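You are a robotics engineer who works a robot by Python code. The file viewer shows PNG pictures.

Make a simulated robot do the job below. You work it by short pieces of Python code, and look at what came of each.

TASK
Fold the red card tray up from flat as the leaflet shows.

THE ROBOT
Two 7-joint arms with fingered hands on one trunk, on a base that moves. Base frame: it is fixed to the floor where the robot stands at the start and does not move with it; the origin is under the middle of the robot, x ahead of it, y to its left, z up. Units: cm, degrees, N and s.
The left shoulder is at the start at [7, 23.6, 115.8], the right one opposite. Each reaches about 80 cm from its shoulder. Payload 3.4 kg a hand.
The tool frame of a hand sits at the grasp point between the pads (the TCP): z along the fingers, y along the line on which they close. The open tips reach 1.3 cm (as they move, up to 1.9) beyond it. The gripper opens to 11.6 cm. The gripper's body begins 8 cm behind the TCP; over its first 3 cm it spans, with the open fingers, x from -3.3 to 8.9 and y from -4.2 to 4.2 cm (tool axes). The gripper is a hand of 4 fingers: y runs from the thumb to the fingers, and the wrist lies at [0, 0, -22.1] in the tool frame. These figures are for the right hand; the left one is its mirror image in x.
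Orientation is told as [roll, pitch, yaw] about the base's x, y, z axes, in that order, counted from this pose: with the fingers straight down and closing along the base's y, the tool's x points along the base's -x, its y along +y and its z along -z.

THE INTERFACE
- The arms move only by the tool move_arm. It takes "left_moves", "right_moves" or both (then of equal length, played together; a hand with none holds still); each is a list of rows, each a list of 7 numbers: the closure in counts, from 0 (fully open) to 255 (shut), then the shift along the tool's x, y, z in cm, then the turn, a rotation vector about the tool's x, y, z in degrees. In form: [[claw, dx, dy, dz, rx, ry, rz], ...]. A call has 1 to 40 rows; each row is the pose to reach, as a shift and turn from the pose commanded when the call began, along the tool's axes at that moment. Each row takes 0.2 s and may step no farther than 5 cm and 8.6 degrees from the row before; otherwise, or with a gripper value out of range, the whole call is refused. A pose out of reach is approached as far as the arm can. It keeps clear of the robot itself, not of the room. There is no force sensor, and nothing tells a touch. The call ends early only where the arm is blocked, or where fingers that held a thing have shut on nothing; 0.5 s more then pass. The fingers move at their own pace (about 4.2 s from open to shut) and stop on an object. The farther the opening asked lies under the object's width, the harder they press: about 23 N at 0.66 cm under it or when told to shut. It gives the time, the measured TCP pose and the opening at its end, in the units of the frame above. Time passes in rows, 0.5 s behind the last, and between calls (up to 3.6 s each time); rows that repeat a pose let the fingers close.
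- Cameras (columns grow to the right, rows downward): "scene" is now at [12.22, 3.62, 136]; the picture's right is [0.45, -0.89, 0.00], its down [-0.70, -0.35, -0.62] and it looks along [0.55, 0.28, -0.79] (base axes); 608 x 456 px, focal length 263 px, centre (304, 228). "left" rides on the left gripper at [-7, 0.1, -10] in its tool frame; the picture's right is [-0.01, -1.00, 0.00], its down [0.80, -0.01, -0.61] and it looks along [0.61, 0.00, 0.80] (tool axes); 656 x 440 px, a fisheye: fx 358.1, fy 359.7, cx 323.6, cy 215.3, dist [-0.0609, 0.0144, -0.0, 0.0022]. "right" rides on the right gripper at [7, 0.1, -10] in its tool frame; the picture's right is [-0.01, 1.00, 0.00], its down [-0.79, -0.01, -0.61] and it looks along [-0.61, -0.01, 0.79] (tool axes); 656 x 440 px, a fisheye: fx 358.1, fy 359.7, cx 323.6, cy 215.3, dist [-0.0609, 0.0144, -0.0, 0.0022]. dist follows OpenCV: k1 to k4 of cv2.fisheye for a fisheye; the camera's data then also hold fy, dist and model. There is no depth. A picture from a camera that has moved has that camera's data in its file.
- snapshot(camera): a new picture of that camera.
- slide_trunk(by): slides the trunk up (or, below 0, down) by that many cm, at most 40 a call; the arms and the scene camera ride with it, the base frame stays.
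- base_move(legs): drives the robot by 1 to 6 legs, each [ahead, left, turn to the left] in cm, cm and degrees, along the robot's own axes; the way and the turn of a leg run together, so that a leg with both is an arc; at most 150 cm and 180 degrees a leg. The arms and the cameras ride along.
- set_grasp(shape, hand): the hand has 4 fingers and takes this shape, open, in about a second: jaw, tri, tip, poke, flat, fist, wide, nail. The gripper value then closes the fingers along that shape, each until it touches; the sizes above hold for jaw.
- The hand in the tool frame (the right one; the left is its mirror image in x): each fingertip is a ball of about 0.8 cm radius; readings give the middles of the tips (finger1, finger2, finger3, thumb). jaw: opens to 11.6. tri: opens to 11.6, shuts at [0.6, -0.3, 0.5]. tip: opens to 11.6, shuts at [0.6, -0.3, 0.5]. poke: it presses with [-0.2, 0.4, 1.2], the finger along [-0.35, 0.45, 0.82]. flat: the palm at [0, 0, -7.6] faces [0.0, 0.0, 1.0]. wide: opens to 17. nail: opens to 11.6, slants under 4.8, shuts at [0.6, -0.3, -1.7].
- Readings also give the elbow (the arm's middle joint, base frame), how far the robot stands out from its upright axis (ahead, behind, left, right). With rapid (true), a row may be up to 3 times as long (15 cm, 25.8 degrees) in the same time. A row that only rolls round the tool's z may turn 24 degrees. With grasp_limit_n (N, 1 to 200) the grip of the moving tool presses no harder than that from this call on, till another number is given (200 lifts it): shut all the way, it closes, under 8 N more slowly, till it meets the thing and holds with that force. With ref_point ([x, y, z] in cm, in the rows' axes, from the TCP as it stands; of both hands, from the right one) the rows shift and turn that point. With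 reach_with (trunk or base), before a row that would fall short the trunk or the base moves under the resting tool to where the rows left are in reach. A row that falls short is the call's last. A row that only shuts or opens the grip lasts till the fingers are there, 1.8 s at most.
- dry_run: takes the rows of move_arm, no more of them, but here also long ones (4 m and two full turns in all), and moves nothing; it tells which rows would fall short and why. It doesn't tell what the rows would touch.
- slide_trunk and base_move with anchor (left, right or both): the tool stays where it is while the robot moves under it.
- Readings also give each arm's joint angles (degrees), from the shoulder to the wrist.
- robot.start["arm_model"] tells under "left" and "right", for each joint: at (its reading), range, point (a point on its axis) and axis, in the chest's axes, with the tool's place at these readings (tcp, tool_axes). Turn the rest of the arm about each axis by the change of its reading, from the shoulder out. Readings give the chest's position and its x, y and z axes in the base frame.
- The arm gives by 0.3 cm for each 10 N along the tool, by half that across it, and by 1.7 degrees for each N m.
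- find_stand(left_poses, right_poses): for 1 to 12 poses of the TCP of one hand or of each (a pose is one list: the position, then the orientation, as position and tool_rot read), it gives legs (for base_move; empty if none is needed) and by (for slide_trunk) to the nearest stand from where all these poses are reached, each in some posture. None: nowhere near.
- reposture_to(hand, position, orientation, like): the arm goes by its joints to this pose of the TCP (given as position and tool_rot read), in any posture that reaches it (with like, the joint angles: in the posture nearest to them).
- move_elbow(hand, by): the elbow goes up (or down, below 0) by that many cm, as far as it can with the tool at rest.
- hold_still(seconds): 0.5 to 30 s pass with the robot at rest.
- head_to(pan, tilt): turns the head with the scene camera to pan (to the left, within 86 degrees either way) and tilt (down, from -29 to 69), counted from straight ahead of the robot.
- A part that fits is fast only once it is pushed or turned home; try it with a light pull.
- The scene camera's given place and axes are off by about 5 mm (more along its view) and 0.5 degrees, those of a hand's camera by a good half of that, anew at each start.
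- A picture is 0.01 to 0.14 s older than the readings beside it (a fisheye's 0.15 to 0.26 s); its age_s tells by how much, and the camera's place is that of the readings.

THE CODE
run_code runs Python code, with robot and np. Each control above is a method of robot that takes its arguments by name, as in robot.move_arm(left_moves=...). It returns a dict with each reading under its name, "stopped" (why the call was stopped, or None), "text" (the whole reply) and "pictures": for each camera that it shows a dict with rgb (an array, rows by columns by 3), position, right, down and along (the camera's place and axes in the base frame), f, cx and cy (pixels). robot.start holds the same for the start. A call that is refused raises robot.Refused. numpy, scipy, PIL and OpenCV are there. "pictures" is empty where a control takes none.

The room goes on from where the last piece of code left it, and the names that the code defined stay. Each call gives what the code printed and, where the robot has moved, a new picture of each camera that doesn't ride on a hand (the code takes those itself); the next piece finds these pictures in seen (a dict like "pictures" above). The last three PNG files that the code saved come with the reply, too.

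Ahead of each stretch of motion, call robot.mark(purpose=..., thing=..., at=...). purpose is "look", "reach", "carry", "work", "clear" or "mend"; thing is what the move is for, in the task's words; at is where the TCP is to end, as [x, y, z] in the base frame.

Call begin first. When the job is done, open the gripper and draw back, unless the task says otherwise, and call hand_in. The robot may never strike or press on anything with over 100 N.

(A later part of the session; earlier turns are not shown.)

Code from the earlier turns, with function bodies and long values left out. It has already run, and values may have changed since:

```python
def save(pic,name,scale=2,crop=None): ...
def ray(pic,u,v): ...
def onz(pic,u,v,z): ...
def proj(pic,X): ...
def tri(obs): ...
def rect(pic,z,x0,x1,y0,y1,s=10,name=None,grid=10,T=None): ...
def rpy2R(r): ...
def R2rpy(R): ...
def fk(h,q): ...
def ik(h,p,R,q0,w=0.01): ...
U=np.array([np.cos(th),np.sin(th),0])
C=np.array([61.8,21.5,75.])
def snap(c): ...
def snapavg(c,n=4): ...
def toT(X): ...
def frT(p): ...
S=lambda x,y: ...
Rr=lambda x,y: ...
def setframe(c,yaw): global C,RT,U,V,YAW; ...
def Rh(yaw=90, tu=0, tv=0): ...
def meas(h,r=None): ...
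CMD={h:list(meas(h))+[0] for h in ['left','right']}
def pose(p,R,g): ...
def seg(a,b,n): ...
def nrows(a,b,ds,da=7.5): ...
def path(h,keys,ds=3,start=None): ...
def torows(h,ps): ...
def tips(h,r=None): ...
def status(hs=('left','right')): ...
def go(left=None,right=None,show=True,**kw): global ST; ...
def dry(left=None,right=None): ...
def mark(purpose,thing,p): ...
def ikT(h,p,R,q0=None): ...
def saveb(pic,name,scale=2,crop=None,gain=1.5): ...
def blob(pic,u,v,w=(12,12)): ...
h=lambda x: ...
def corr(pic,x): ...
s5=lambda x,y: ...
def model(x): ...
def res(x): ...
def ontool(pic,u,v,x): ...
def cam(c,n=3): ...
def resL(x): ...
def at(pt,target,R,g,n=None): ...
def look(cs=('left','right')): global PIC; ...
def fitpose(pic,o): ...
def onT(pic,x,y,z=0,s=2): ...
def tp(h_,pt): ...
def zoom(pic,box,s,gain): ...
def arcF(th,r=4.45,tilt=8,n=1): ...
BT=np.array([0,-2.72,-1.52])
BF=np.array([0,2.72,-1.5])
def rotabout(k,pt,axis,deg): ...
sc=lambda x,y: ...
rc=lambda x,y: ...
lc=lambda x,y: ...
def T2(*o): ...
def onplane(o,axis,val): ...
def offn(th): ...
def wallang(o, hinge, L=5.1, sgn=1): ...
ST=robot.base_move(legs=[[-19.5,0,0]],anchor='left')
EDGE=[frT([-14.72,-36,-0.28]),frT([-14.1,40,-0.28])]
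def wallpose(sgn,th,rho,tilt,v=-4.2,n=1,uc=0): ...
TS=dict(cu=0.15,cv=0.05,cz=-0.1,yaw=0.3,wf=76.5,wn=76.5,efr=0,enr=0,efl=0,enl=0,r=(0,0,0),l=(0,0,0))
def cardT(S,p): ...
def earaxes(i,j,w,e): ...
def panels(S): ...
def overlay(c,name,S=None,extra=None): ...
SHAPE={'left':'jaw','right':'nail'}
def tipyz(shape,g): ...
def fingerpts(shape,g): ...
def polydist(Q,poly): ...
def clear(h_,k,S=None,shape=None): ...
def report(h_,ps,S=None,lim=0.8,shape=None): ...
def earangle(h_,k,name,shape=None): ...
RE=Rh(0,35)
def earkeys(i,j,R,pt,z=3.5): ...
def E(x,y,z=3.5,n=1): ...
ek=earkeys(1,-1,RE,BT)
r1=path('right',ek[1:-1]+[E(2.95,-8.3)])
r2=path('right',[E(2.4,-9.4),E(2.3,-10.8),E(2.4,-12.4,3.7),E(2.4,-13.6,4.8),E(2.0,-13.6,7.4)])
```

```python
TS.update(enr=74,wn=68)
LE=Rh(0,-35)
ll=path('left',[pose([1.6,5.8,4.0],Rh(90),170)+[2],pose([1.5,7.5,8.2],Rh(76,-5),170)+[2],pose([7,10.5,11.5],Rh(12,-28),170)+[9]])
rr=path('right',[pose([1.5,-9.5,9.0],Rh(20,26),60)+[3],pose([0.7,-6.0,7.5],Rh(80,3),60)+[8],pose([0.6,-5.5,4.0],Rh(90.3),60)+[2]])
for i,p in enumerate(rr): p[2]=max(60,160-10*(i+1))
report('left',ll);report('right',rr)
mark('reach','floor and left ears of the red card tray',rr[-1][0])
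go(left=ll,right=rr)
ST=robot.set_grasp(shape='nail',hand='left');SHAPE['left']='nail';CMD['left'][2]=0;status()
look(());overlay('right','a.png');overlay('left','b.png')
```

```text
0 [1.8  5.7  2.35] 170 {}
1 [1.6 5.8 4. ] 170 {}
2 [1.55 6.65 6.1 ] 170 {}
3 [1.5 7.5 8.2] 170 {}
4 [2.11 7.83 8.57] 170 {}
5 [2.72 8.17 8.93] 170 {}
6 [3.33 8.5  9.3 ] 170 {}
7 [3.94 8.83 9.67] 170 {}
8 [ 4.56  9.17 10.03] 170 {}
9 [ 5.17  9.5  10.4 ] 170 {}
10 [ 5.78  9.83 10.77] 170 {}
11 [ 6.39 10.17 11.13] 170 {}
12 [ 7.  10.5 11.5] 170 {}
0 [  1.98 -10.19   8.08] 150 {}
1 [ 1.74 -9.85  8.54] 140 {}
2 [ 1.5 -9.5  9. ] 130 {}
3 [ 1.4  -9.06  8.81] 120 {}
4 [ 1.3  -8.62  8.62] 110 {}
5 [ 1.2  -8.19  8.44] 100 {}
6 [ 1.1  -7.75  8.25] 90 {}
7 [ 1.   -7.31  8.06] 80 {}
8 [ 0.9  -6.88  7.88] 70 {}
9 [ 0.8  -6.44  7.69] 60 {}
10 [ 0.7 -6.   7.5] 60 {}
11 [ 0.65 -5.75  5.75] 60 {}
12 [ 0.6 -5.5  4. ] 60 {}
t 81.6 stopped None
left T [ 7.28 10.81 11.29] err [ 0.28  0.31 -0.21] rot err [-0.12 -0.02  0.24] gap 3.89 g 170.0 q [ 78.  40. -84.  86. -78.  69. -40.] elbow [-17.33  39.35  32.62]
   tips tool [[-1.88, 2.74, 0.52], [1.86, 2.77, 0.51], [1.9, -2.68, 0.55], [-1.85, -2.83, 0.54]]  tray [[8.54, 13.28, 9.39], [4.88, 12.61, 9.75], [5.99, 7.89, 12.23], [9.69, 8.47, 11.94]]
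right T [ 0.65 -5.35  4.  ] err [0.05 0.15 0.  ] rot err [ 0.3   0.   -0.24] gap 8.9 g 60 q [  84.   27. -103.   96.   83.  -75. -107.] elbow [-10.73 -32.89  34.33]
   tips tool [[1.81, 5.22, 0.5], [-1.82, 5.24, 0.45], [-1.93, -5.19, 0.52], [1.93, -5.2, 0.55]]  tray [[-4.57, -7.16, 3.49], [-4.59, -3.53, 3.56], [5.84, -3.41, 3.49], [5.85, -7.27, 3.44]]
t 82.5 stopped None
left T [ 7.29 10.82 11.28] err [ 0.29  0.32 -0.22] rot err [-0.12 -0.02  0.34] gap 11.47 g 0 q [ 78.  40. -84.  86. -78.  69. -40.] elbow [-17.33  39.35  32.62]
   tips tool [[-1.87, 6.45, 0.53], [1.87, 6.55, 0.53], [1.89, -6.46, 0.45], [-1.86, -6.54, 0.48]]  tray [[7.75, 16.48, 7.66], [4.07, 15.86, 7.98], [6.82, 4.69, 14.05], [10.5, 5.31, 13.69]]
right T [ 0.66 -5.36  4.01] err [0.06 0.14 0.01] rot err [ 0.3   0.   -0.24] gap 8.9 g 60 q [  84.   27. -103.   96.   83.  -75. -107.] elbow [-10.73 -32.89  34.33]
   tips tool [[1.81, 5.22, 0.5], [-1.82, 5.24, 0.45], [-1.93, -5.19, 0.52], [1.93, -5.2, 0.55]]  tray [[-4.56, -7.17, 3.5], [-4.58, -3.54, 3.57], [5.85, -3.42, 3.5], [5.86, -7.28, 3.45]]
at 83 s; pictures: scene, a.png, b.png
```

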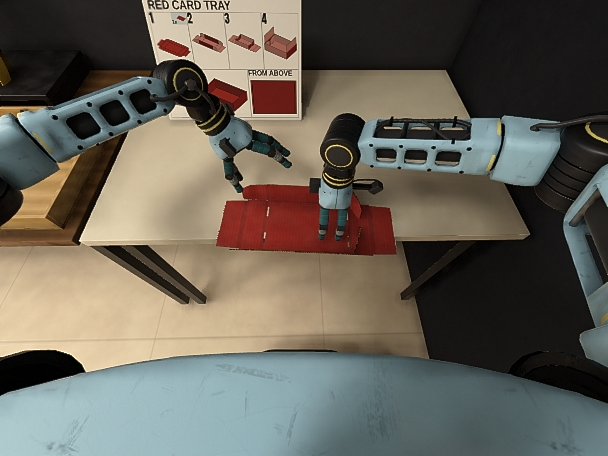

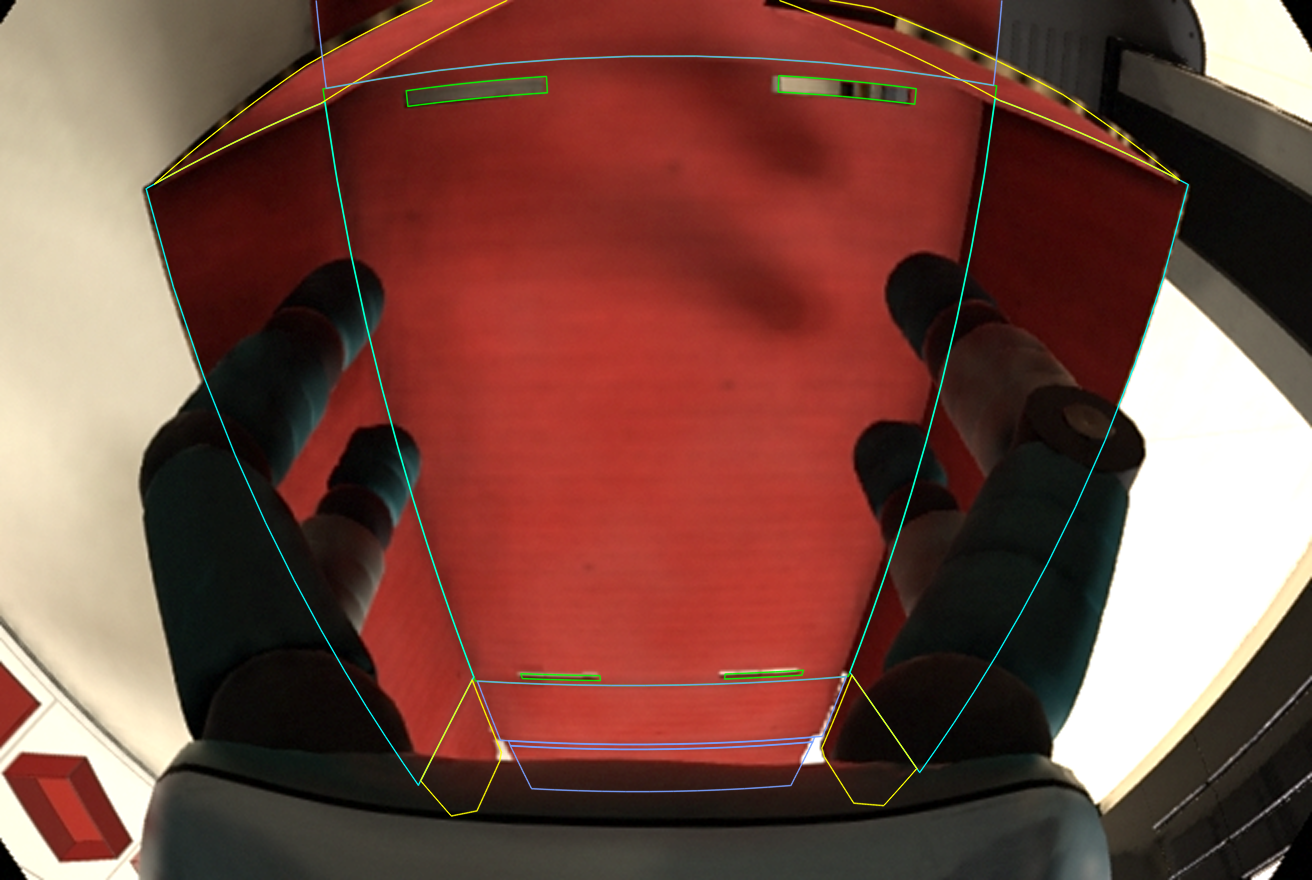

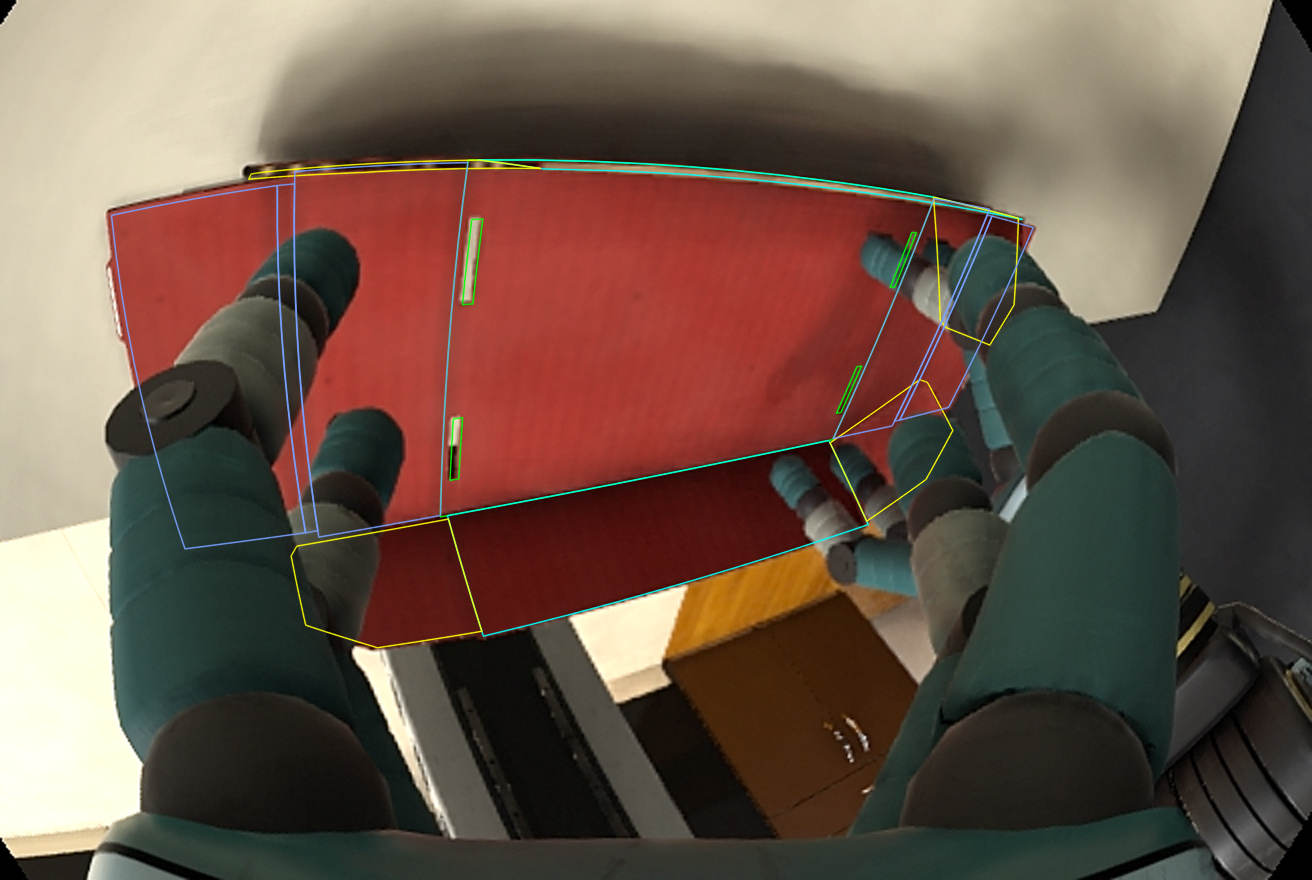

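```python
def tipyz(shape,g):
    y=0.8+5.8*(1-g/255)
    if shape=='jaw': return y,0.5
    return np.interp(g,[0,110,150,255],[6.6,4.1,2.92,0.8]),np.interp(g,[0,110,150,255],[0.5,0.5,-1.47,-1.7])
CMD['left'][0]=CMD['left'][0]+RT@np.array([0.2,0.22,-0.1]);CMD['right'][0]=CMD['right'][0]+RT@np.array([0.03,0.1,0])
kp=pose([0.55,-5.4,0.75],Rh(90.3),60)
r1=path('right',[pose([0.55,-5.4,1.6],Rh(90.3),60)+[2],kp+[3]])
r2=[rotabout(kp,[0.15,-0.05,0],[0,0,1],a) for a in (1,2,3,3.6)]
C1,YAW1=C.copy(),YAW
setframe(frT([0.15,-0.05,0]),YAW+3.55);TS.update(cu=0,cv=0,yaw=0)
def EL(x,y,z=3.5,n=1): return at(BF,cardT(TS,[x,y,z]),LE,160,n)
ll=path('left',[EL(11.8,14.3,7.2,9),EL(12.1,14.3,3.5,5)])
for p in ll:p[2]=160
mark('reach','floor and far left ear of the red card tray',ll[-1][0])
go(left=ll,right=r1+r2)
look(());overlay('right','a.png');overlay('left','b.png');overlay('scene','c.png')
```

```text
t 85.9 stopped None
left T [11.95 11.32  3.69] err [-0.15  0.11 -0.04] rot err [-0.1   0.   -0.09] gap 4.37 g 160 q [ 67.  33. -80.  65. -73.  63. -69.] elbow [-14.65  37.61  28.34]
   tips tool [[-1.87, 2.68, -1.54], [1.96, 2.67, -1.49], [1.87, -2.68, -1.49], [-1.79, -2.72, -1.47]]  tray [[13.83, 14.39, 3.41], [10.0, 14.36, 3.38], [10.08, 9.98, 6.45], [13.74, 9.93, 6.46]]
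right T [ 0.35 -5.33  1.11] err [-0.06  0.02  0.36] rot err [ 0.    0.   -0.44] gap 8.9 g 60 q [  81.   25. -104.   93.   81.  -72. -111.] elbow [-12.98 -31.3   32.91]
   tips tool [[1.87, 5.27, 0.52], [-1.94, 5.27, 0.53], [-1.83, -5.32, 0.58], [1.76, -5.19, 0.53]]  tray [[-4.93, -7.19, 0.59], [-4.92, -3.38, 0.58], [5.67, -3.51, 0.53], [5.53, -7.1, 0.58]]
at 86 s; pictures: scene, a.png, b.png, c.png
```

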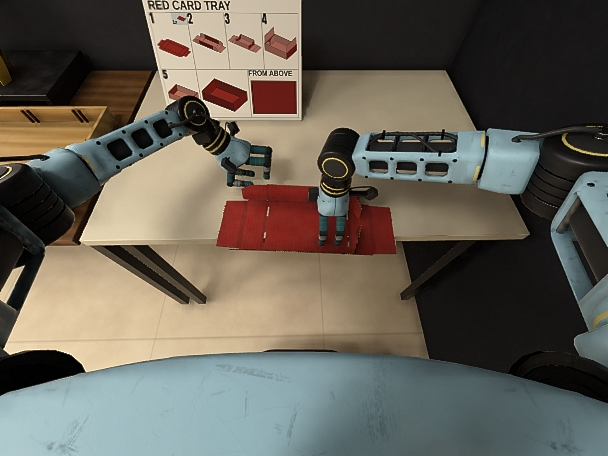

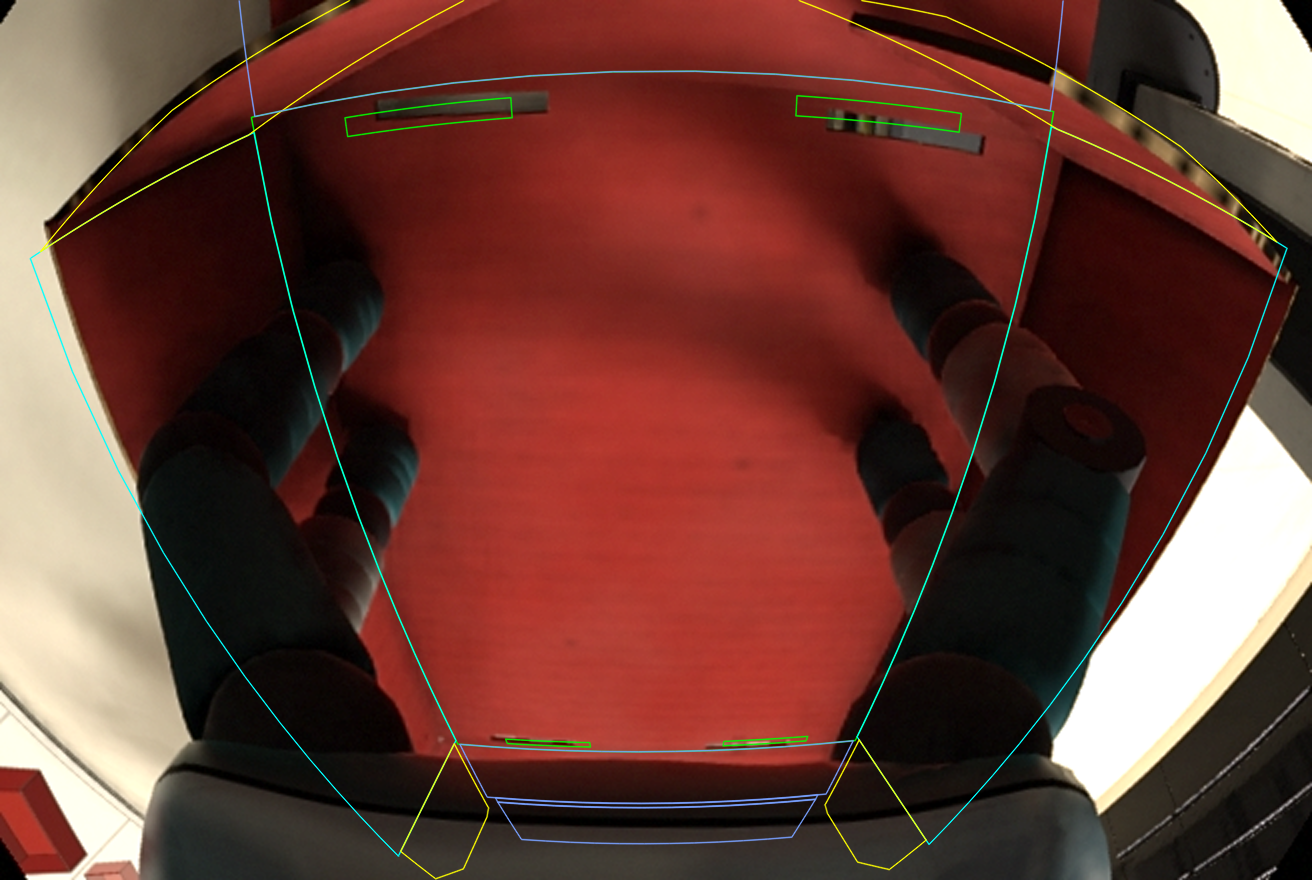

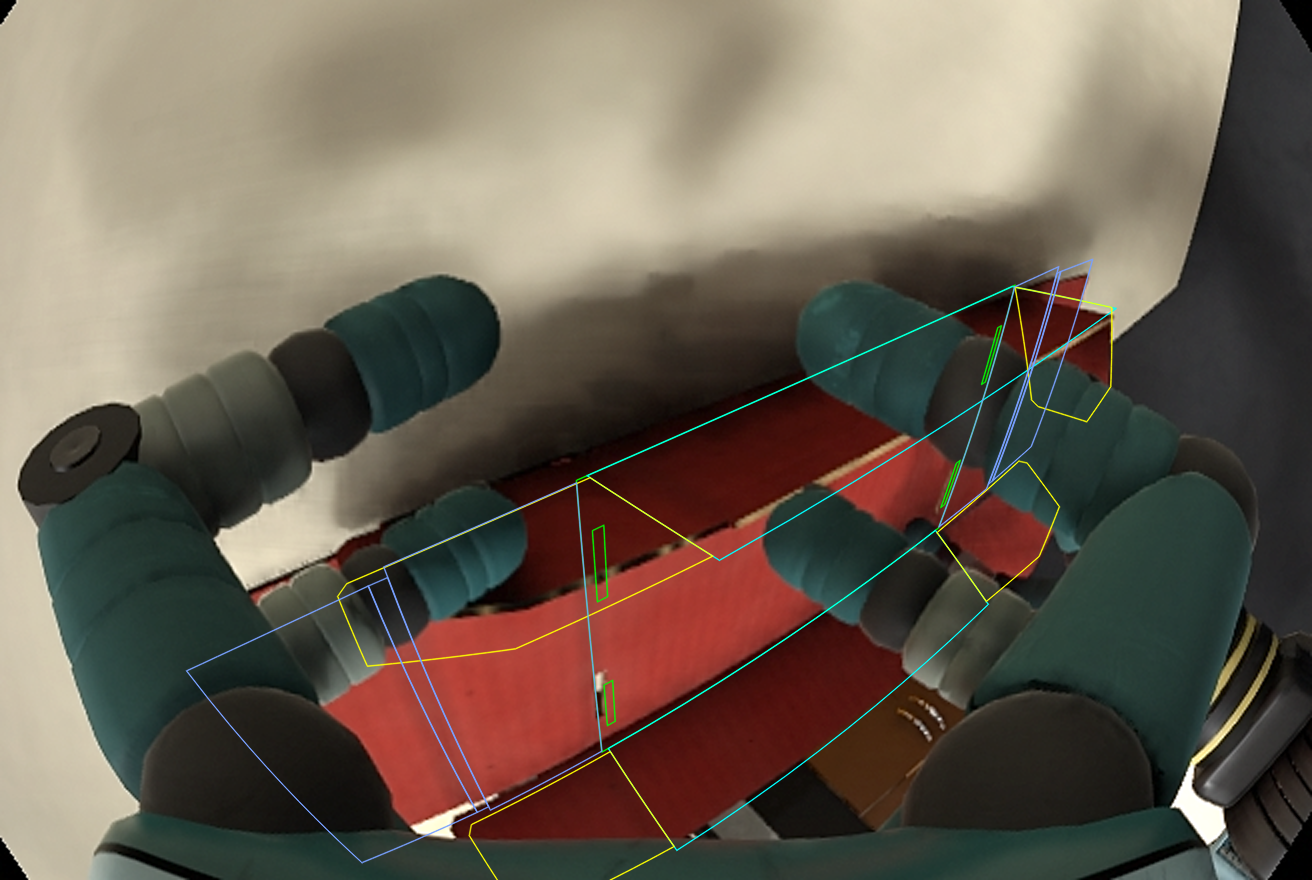

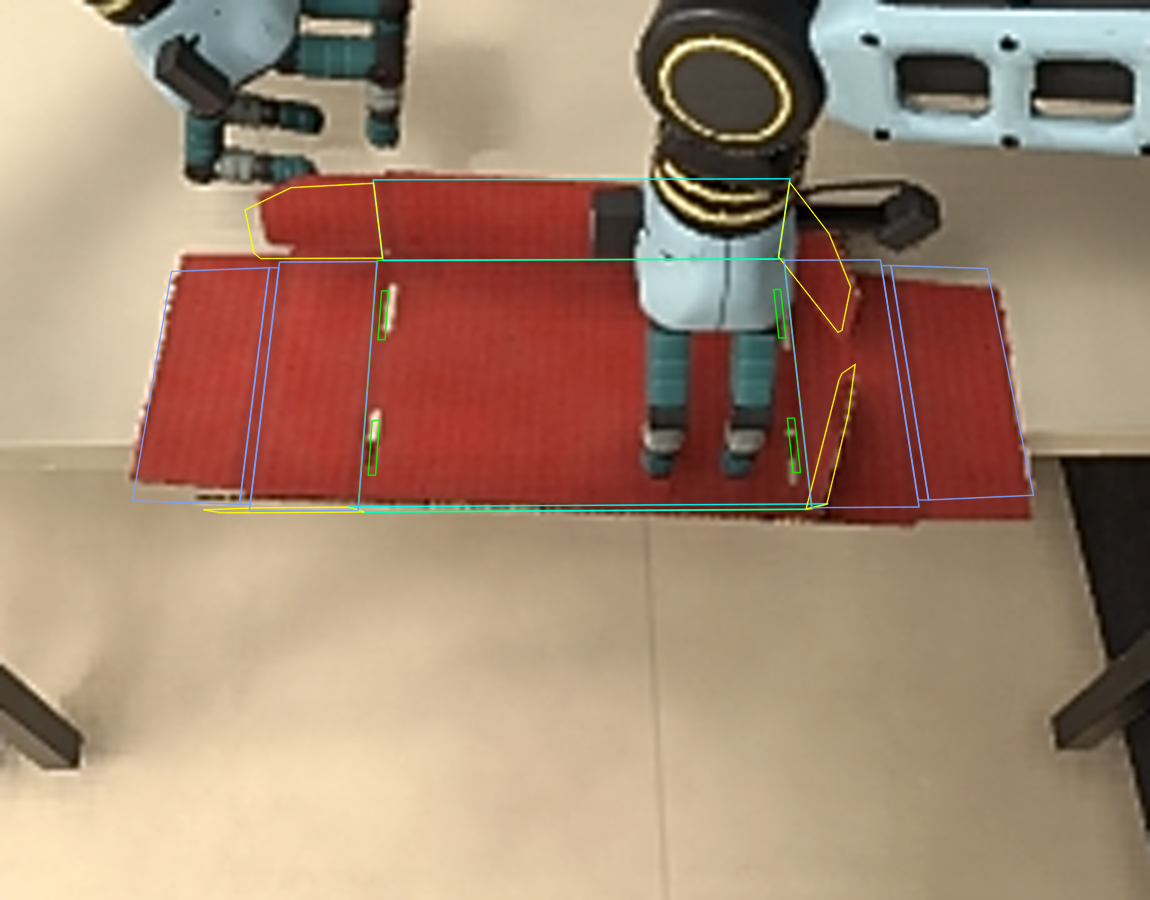

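```python
oR={'sfr':(h(462),h(105)),'snr':(h(906),h(131)),'sfl':(h(533),h(741)),'snl':(h(750),h(744))}
xr=fitpose(PIC['right'],oR);print(xr)
setframe(frT([xr[0][0],xr[0][1],0]),YAW+xr[0][3]);print(C,YAW,toT(EDGE[0]),toT(EDGE[1]))
ek=earkeys(1,1,LE,BF)
r1=path('left',[EL(10.9,14.2),EL(9.4,14.0)]+ek[2:-1]+[EL(2.95,8.3)])
mark('work','far left ear of the red card tray',r1[-1][0])
go(left=r1);look(());overlay('left','a.png',dict(TS,efl=135));overlay('scene','b.png',dict(TS,efl=135))
```

```text
(array([-0.04,  0.09, -0.13, -3.05]), array([-1.2,  0.3,  1.2,  0.3,  0.3, -1.4, -0.2, -0.6]))
[47.34 17.79 78.33] 10.237509461187813 [ -1.23 -36.31  -0.28] [-5.32 39.58 -0.28]
t 88.5 stopped None
left T [2.69 5.14 3.66] err [-0.26 -0.07 -0.07] rot err [0.1  0.   0.26] gap 4.32 g 160.0 q [ 67.  39. -87.  92. -82.  54. -50.] elbow [-17.99  39.44  28.26]
   tips tool [[-1.87, 2.68, -1.54], [1.96, 2.67, -1.49], [1.87, -2.68, -1.49], [-1.79, -2.72, -1.47]]  tray [[4.55, 8.23, 3.39], [0.72, 8.18, 3.36], [0.83, 3.79, 6.42], [4.49, 3.76, 6.43]]
at 89 s; pictures: scene, a.png, b.png
```

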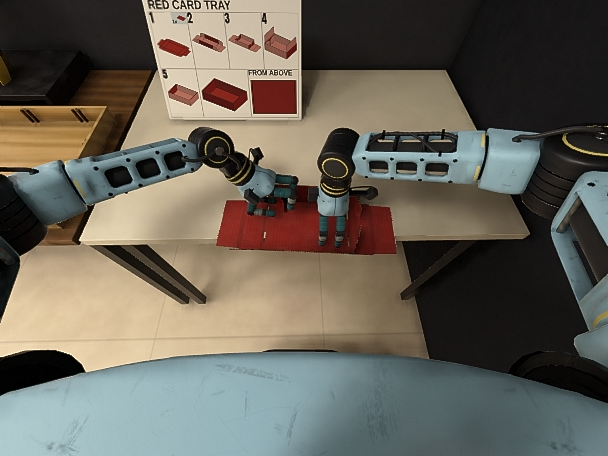

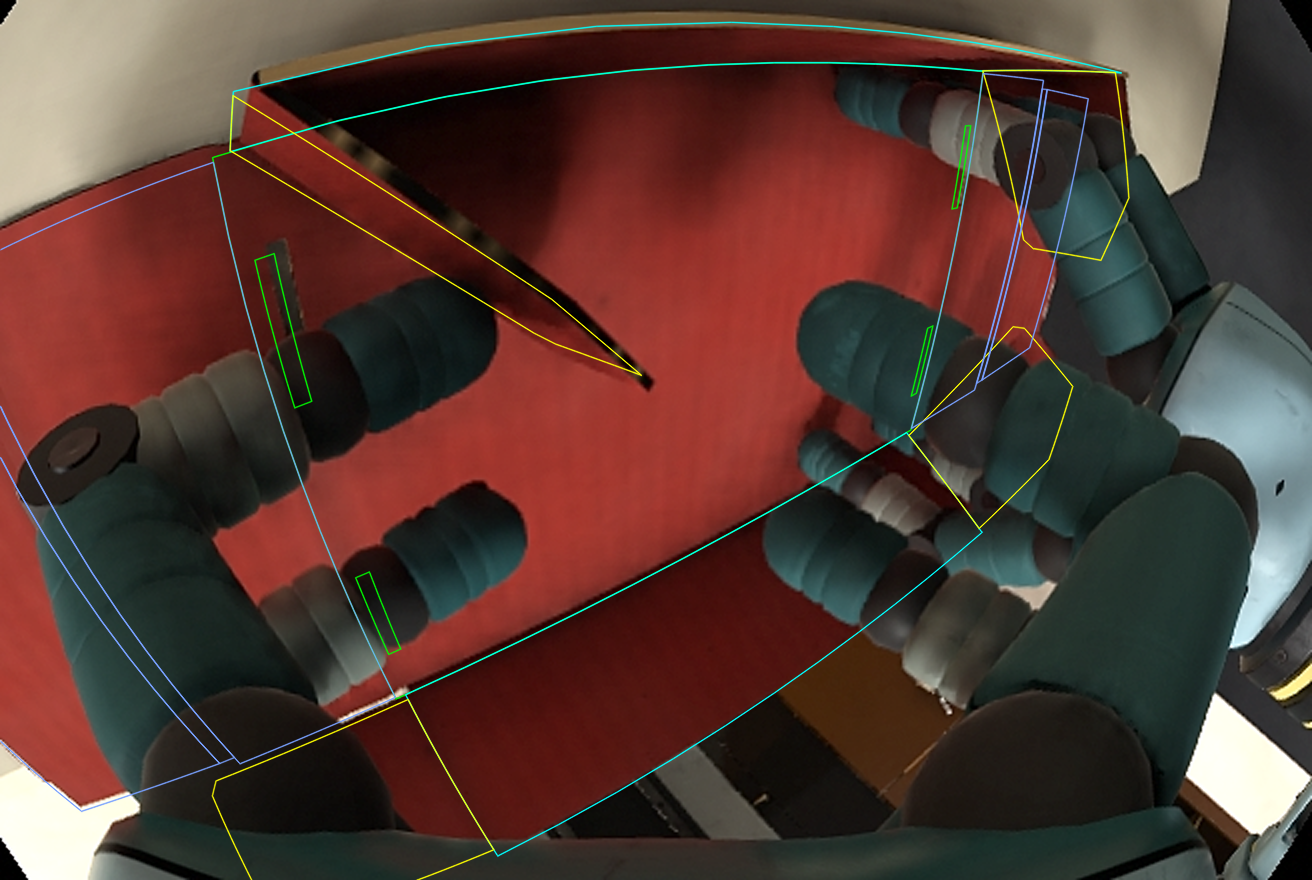

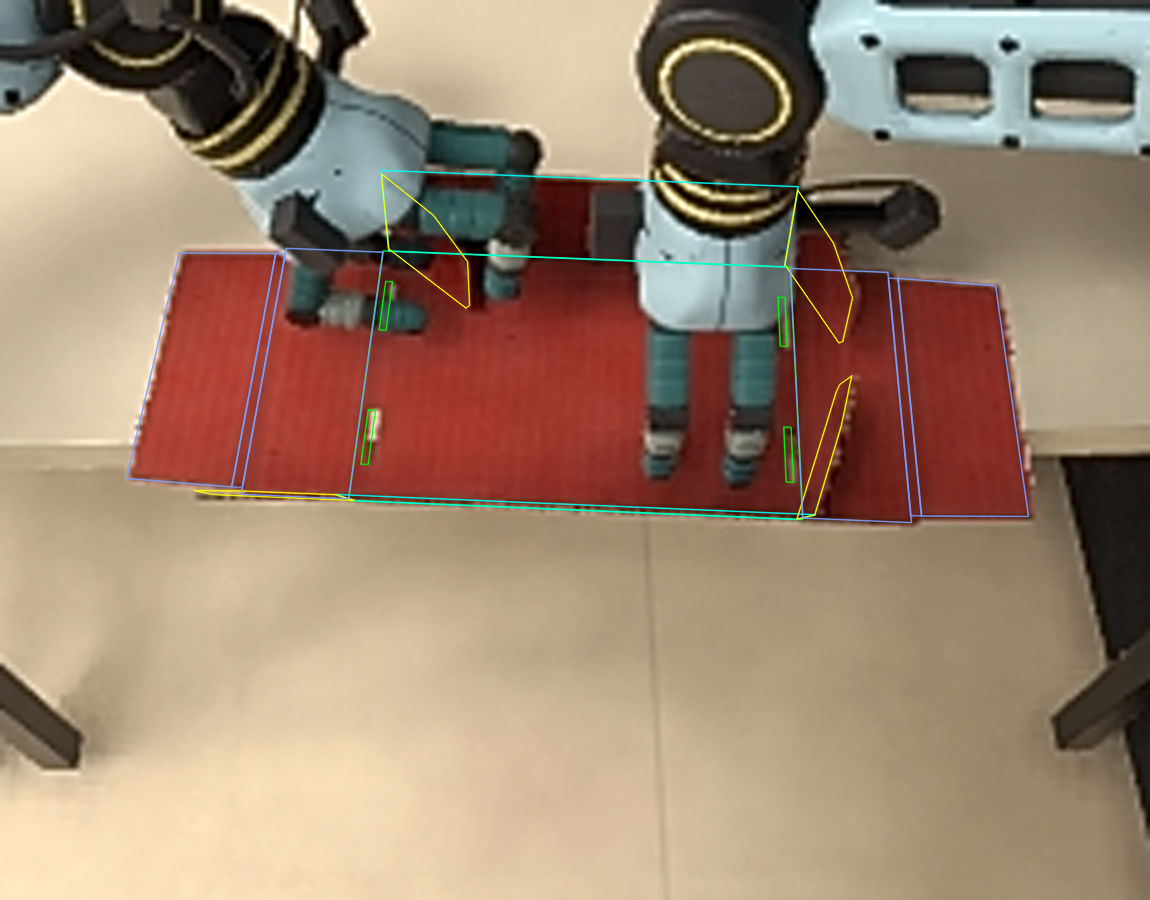

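```python
TS.update(cv=-0.15,cu=0.05,efl=70,wf=73)
r2=path('left',[EL(3.3,8.2),EL(2.7,9.2),EL(2.4,10.8),EL(2.2,12.6),EL(0.8,14.5,3.9),EL(-2,15.0,5.0),EL(-5,15,6.2),EL(-8,14.8,6.4),EL(-11,14.5,6.1),EL(-12.3,14.3,4.9),EL(-12.2,14.3,3.5)])
report('left',r2)
mark('reach','near left ear of the red card tray',r2[-1][0])
go(left=r2)
ek=earkeys(-1,1,LE,BF)
r1=path('left',ek[1:-1]+[EL(-2.85,8.25)])
mark('work','near left ear of the red card tray',r1[-1][0])
go(left=r1);look(());overlay('left','a.png',dict(TS,enl=135));overlay('scene','b.png',dict(TS,enl=135))
```

```text
0 [3.35 4.96 3.73] 160 {'efl': (-0.93, 0)}
1 [2.75 5.96 3.73] 160 {'efl': (-1.02, 0)}
2 [2.45 7.56 3.73] 160 {'efl': (-0.87, 0)}
3 [2.25 9.36 3.73] 160 {'efl': (-0.07, 0)}
4 [ 0.85 11.26  4.13] 160 {}
5 [-1.95 11.76  5.23] 160 {}
6 [-4.95 11.76  6.43] 160 {}
7 [-7.95 11.56  6.63] 160 {}
8 [-10.95  11.26   6.33] 160 {}
9 [-12.25  11.06   5.13] 160 {'enl': (0.76, 0)}
10 [-12.15  11.06   3.73] 160 {'enl': (0.64, 0)}
t 91.3 stopped None
left T [-12.49  11.1    3.55] err [-0.34  0.04 -0.18] rot err [-0.1   0.   -0.04] gap 4.34 g 160.0 q [ 61.  68. -91. 128. -94.  46. -40.] elbow [-28.5   47.94  31.36]
   tips tool [[-1.91, 2.83, -1.52], [1.96, 2.67, -1.49], [1.87, -2.68, -1.49], [-1.79, -2.72, -1.47]]  tray [[-10.58, 14.28, 3.17], [-14.45, 14.14, 3.24], [-14.36, 9.76, 6.31], [-10.7, 9.72, 6.32]]
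t 93.6 stopped None
left T [-2.9   5.01  3.69] err [-0.1  -0.01 -0.04] rot err [-0.    0.   -0.04] gap 4.37 g 160.0 q [ 64.  46. -88. 106. -90.  51. -41.] elbow [-20.78  41.52  28.52]
   tips tool [[-1.91, 2.83, -1.52], [1.96, 2.67, -1.49], [1.87, -2.68, -1.49], [-1.79, -2.72, -1.47]]  tray [[-0.99, 8.19, 3.32], [-4.86, 8.05, 3.38], [-4.77, 3.67, 6.45], [-1.11, 3.62, 6.46]]
at 94 s; pictures: scene, a.png, b.png
```

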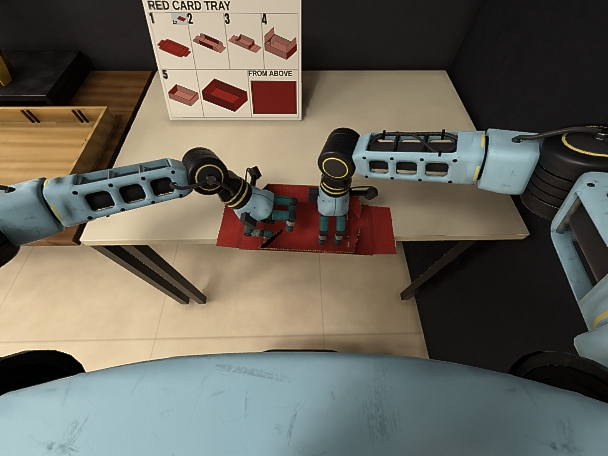

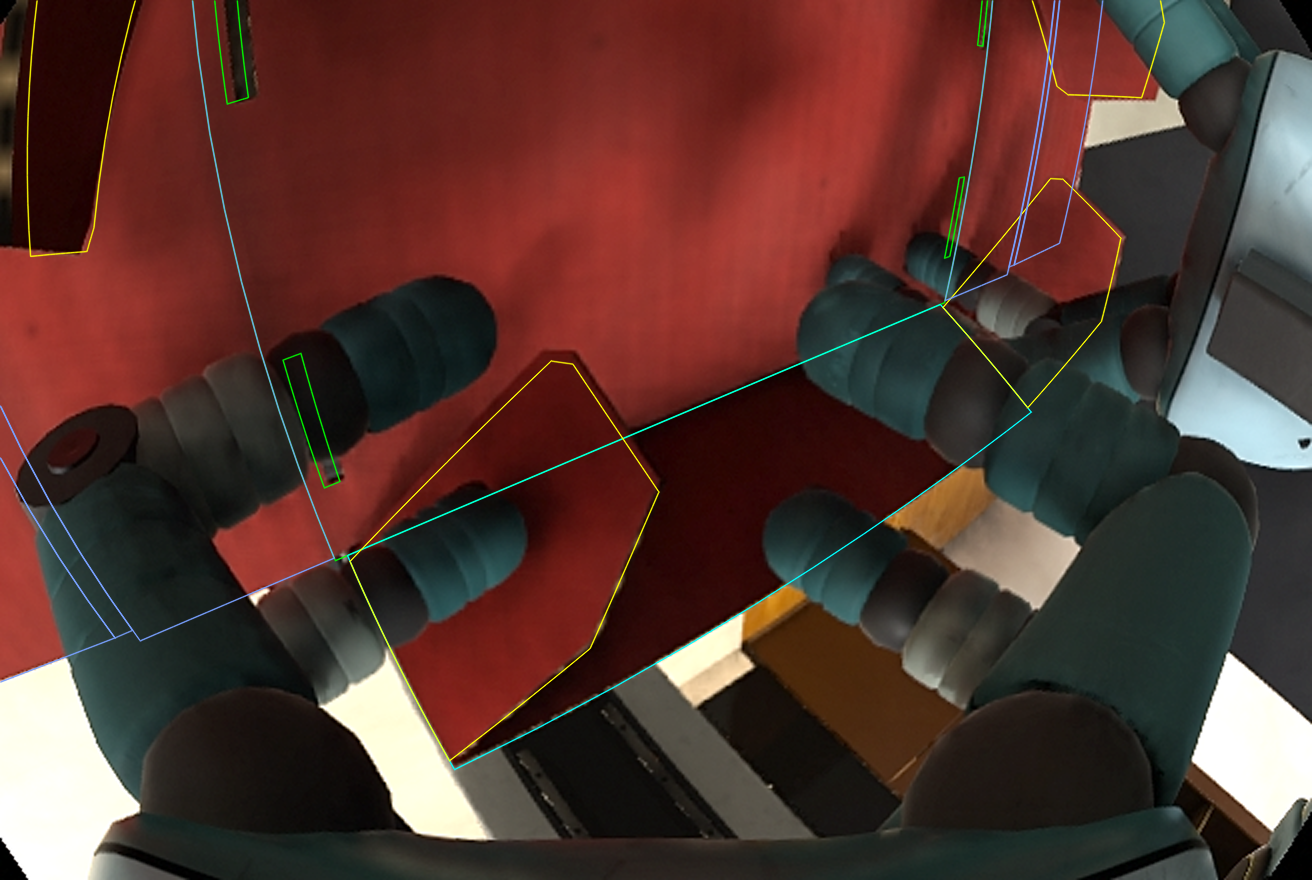

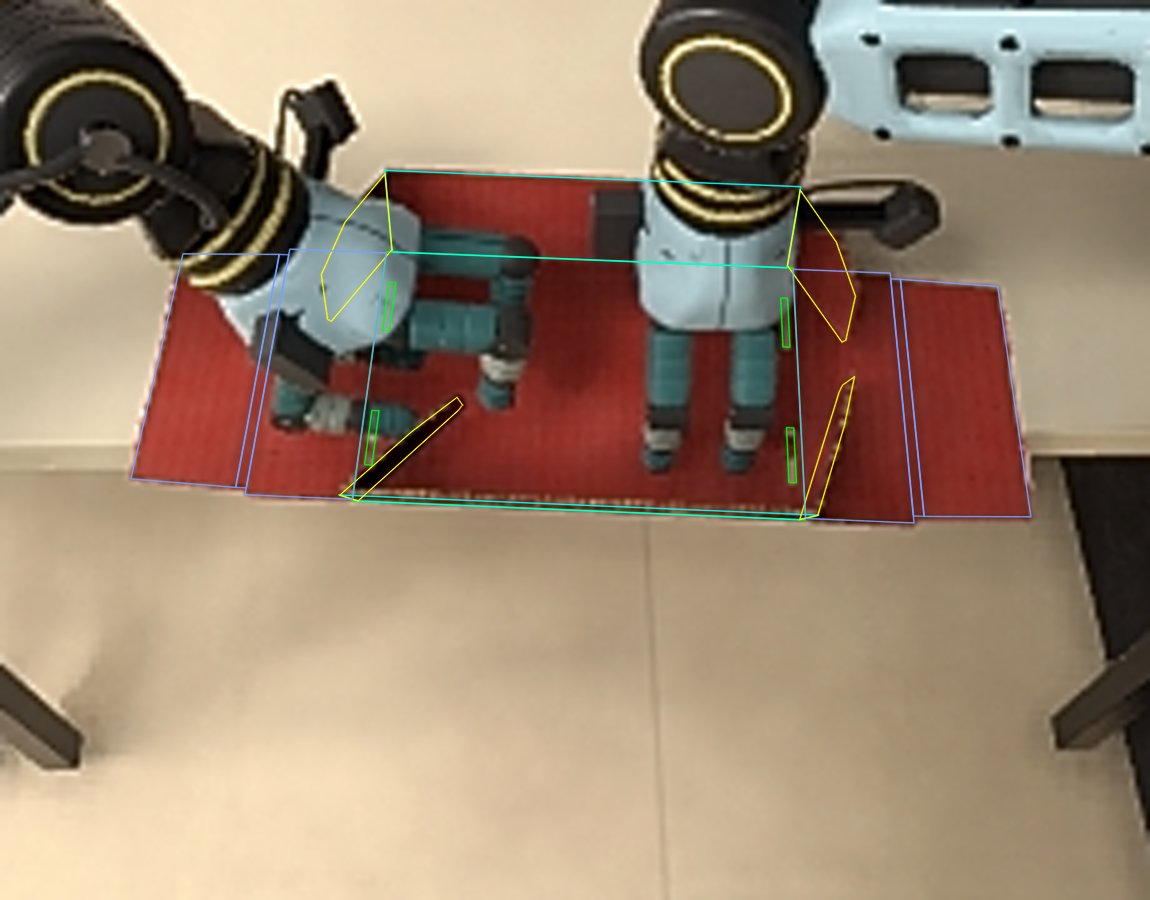

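```python
TS.update(enl=69,efl=69)
ll=path('left',[EL(-2.4,9.4),EL(-2.3,11.0),EL(-2.3,12.8,3.9),EL(-2.8,14.8,4.4),EL(-3.8,17.2,4.5),EL(-5.2,19.8,4.1),EL(-6.6,22.0,3.0),EL(-7.5,23.2,1.8),EL(-7.75,23.4,0.8)])
report('left',ll)
R0h=list(CMD['right'])
rr=[R0h]*3+[[R0h[0]-U*d,R0h[1],60] for d in (0.2,0.5,0.8,1.1,1.3,1.4)]
mark('reach','left end wall of the red card tray',ll[-1][0])
go(left=ll,right=rr)
TS.update(cu=-1.25)
look(());overlay('left','a.png');overlay('scene','b.png');overlay('right','c.png')
```

```text
0 [-2.35  6.16  3.73] 160 {'enl': (-0.97, 1)}
1 [-2.25  7.76  3.73] 160 {'enl': (-0.86, 1)}
2 [-2.25  9.56  4.13] 160 {'enl': (-0.06, 1)}
3 [-2.75 11.56  4.63] 160 {}
4 [-3.75 13.96  4.73] 160 {}
5 [-5.15 16.56  4.33] 160 {}
6 [-6.55 18.76  3.23] 160 {}
7 [-7.45 19.96  2.03] 160 {}
8 [-7.7  20.16  1.03] 160 {}
t 95.9 stopped None
left T [-8.05 20.13  1.02] err [-0.35 -0.03 -0.01] rot err [-0.1   0.   -0.04] gap 4.37 g 160.0 q [ 57.  73. -87. 112. -76.  48. -68.] elbow [-30.75  48.82  32.2 ]
   tips tool [[-1.91, 2.83, -1.52], [1.96, 2.67, -1.49], [1.87, -2.68, -1.49], [-1.79, -2.72, -1.47]]  tray [[-6.14, 23.32, 0.64], [-10.01, 23.17, 0.71], [-9.92, 18.8, 3.78], [-6.26, 18.75, 3.79]]
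right T [-0.58 -5.46  1.2 ] err [ 0.09 -0.05  0.45] rot err [ 0.01 -0.1   0.06] gap 8.63 g 60 q [  82.   26. -106.   96.   80.  -72. -109.] elbow [-11.15 -32.64  33.42]
   tips tool [[1.87, 5.23, 0.42], [-1.88, 5.42, 0.45], [-1.86, -5.32, 0.45], [1.9, -5.18, 0.44]]  tray [[-5.68, -7.65, 0.77], [-6.1, -3.92, 0.74], [4.62, -3.29, 0.76], [4.71, -7.05, 0.77]]
at 96 s; pictures: scene, a.png, b.png, c.png
```

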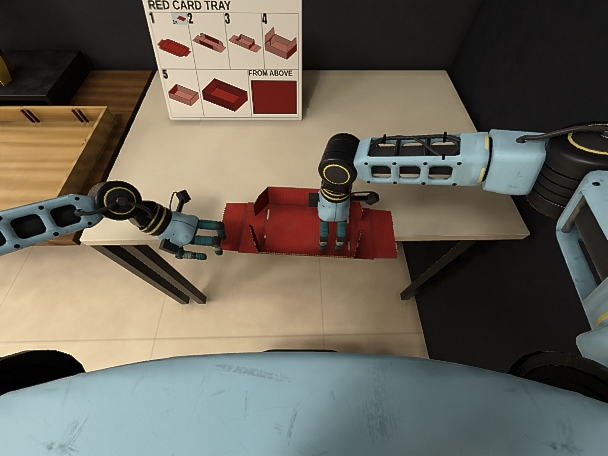

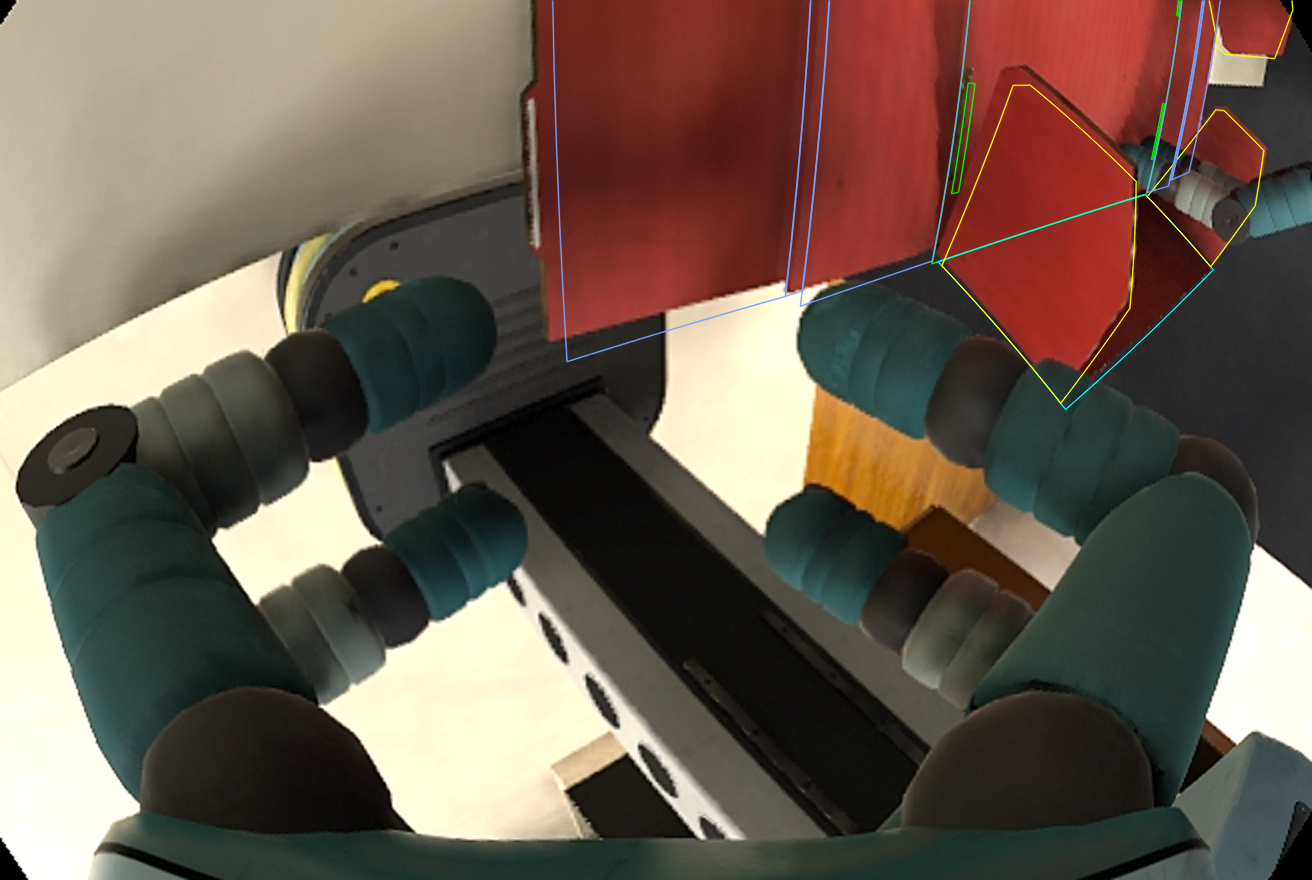

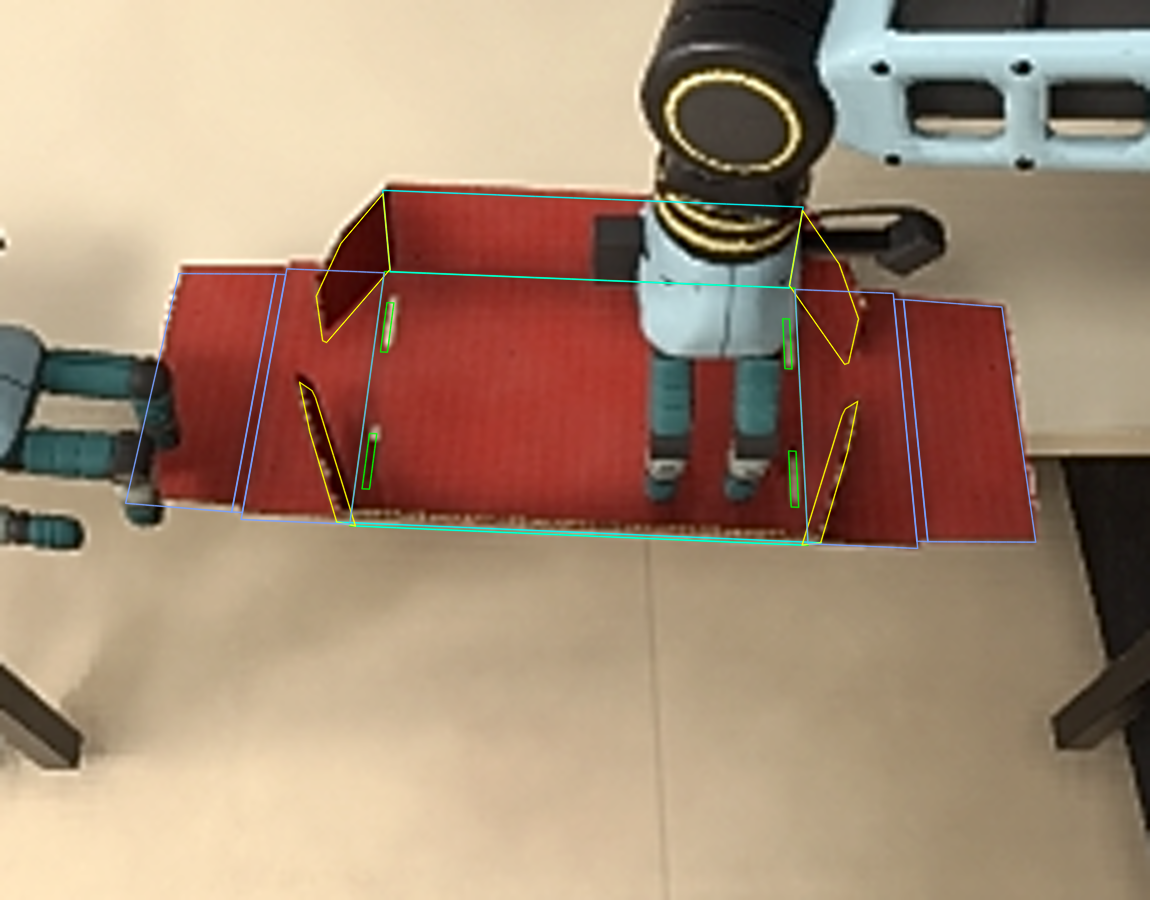

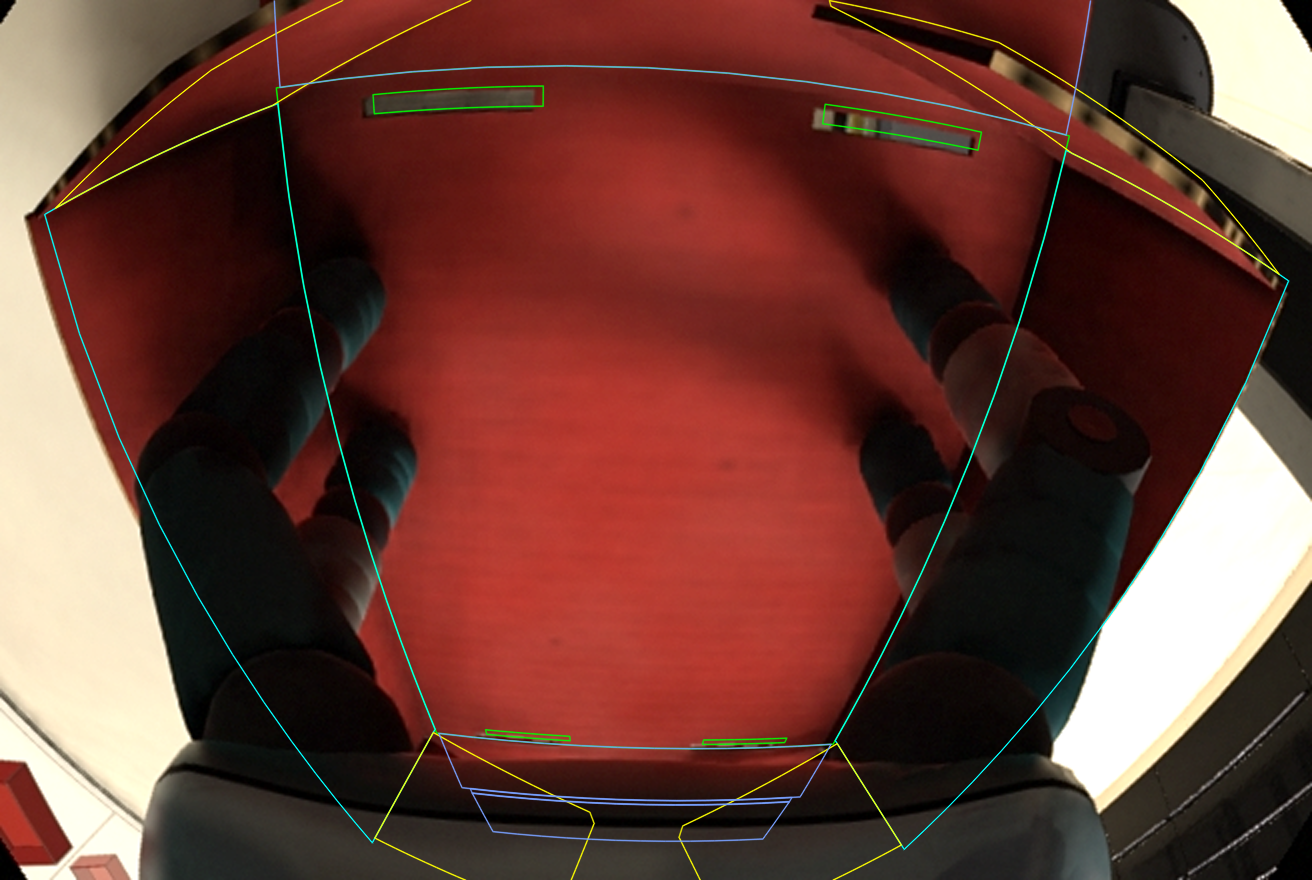

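```python
print([onplane(lc(*xy),2,-0.28) for xy in [(0,388),(300,243),(520,183)]],onplane(lc(549,341),2,-0.1))
TS.update(cu=-1.0,cv=-0.03,yaw=-0.4)
setframe(frT([TS['cu'],TS['cv'],0]),YAW+TS['yaw']);TS.update(cu=0,cv=0,yaw=0)
def WL(u,s,z,tilt=35,g=160,n=1,inner=False):
    y,zz=tipyz('nail',g)
    return at([0,-y if inner else y,zz],[u,10.6+s,z-0.1],Rh(0,-tilt),g,n)
l1=path('left',[WL(-6.85,12.4,-1.2,n=2),WL(-6.85,11,-1.6),WL(-6.85,9.0,-1.6,n=2)])
report('left',l1)
l2=path('left',[WL(-6.85,8.9,-0.4),WL(-6.85,8.8,1.0),WL(-6.2,8.5,2.4),WL(-4.9,8.0,3.7),WL(-3.4,7.2,4.9),WL(-1.9,6.3,5.9),WL(-0.5,5.2,6.7),WL(0.2,4.1,7.2)],start=l1[-1])
mark('reach','left end wall of the red card tray',l1[-1][0]);go(left=l1)
mark('work','left end wall of the red card tray',l2[-1][0]);go(left=l2)
TS['l']=(48,26,22)
look(());overlay('left','a.png');overlay('scene','b.png');overlay('right','c.png')
```

```text
[array([-4.9 , 29.45, -0.28]), array([-4.64, 24.74, -0.28]), array([-4.66, 21.51, -0.28])] [-7.28 21.29 -0.1 ]
0 [-6.85 20.03  0.03] 160 {'table': (0.38, 0)}
1 [-6.85 19.92 -0.96] 160 {'table': (-0.03, 0)}
2 [-6.85 18.52 -1.36] 160 {'il': (0.64, 3), 'table': (0.09, 0)}
3 [-6.85 17.52 -1.36] 160 {'ol': (0.72, 3), 'rl': (0.64, 3), 'il': (0.5, 0), 'table': (0.15, 0)}
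4 [-6.85 16.52 -1.36] 160 {'ol': (0.64, 3), 'rl': (0.72, 3), 'il': (0.22, 0), 'table': (0.21, 0)}
t 97.5 stopped None
left T [-7.15 16.47 -1.46] err [-0.3  -0.05 -0.09] rot err [ 0.    0.1  -0.04] gap 4.37 g 160.0 q [ 55.  66. -89. 111. -82.  45. -63.] elbow [-27.88  47.45  29.89]
   tips tool [[-1.91, 2.83, -1.52], [1.96, 2.67, -1.49], [1.87, -2.68, -1.49], [-1.79, -2.72, -1.47]]  tray [[-5.24, 19.66, -1.84], [-9.11, 19.51, -1.76], [-9.02, 15.13, 1.3], [-5.36, 15.08, 1.3]]
t 99.7 stopped None
left T [ 0.11 11.72  7.32] err [-0.09  0.1  -0.11] rot err [ 0.    0.1  -0.04] gap 4.36 g 160.0 q [ 68.  55. -84. 105. -78.  57. -52.] elbow [-22.26  44.62  30.77]
   tips tool [[-1.89, 2.73, -1.61], [1.84, 2.75, -1.45], [1.87, -2.68, -1.49], [-1.79, -2.72, -1.47]]  tray [[2.0, 14.88, 7.07], [-1.73, 14.81, 6.94], [-1.76, 10.38, 10.08], [1.9, 10.33, 10.08]]
at 100 s; pictures: scene, a.png, b.png, c.png
```

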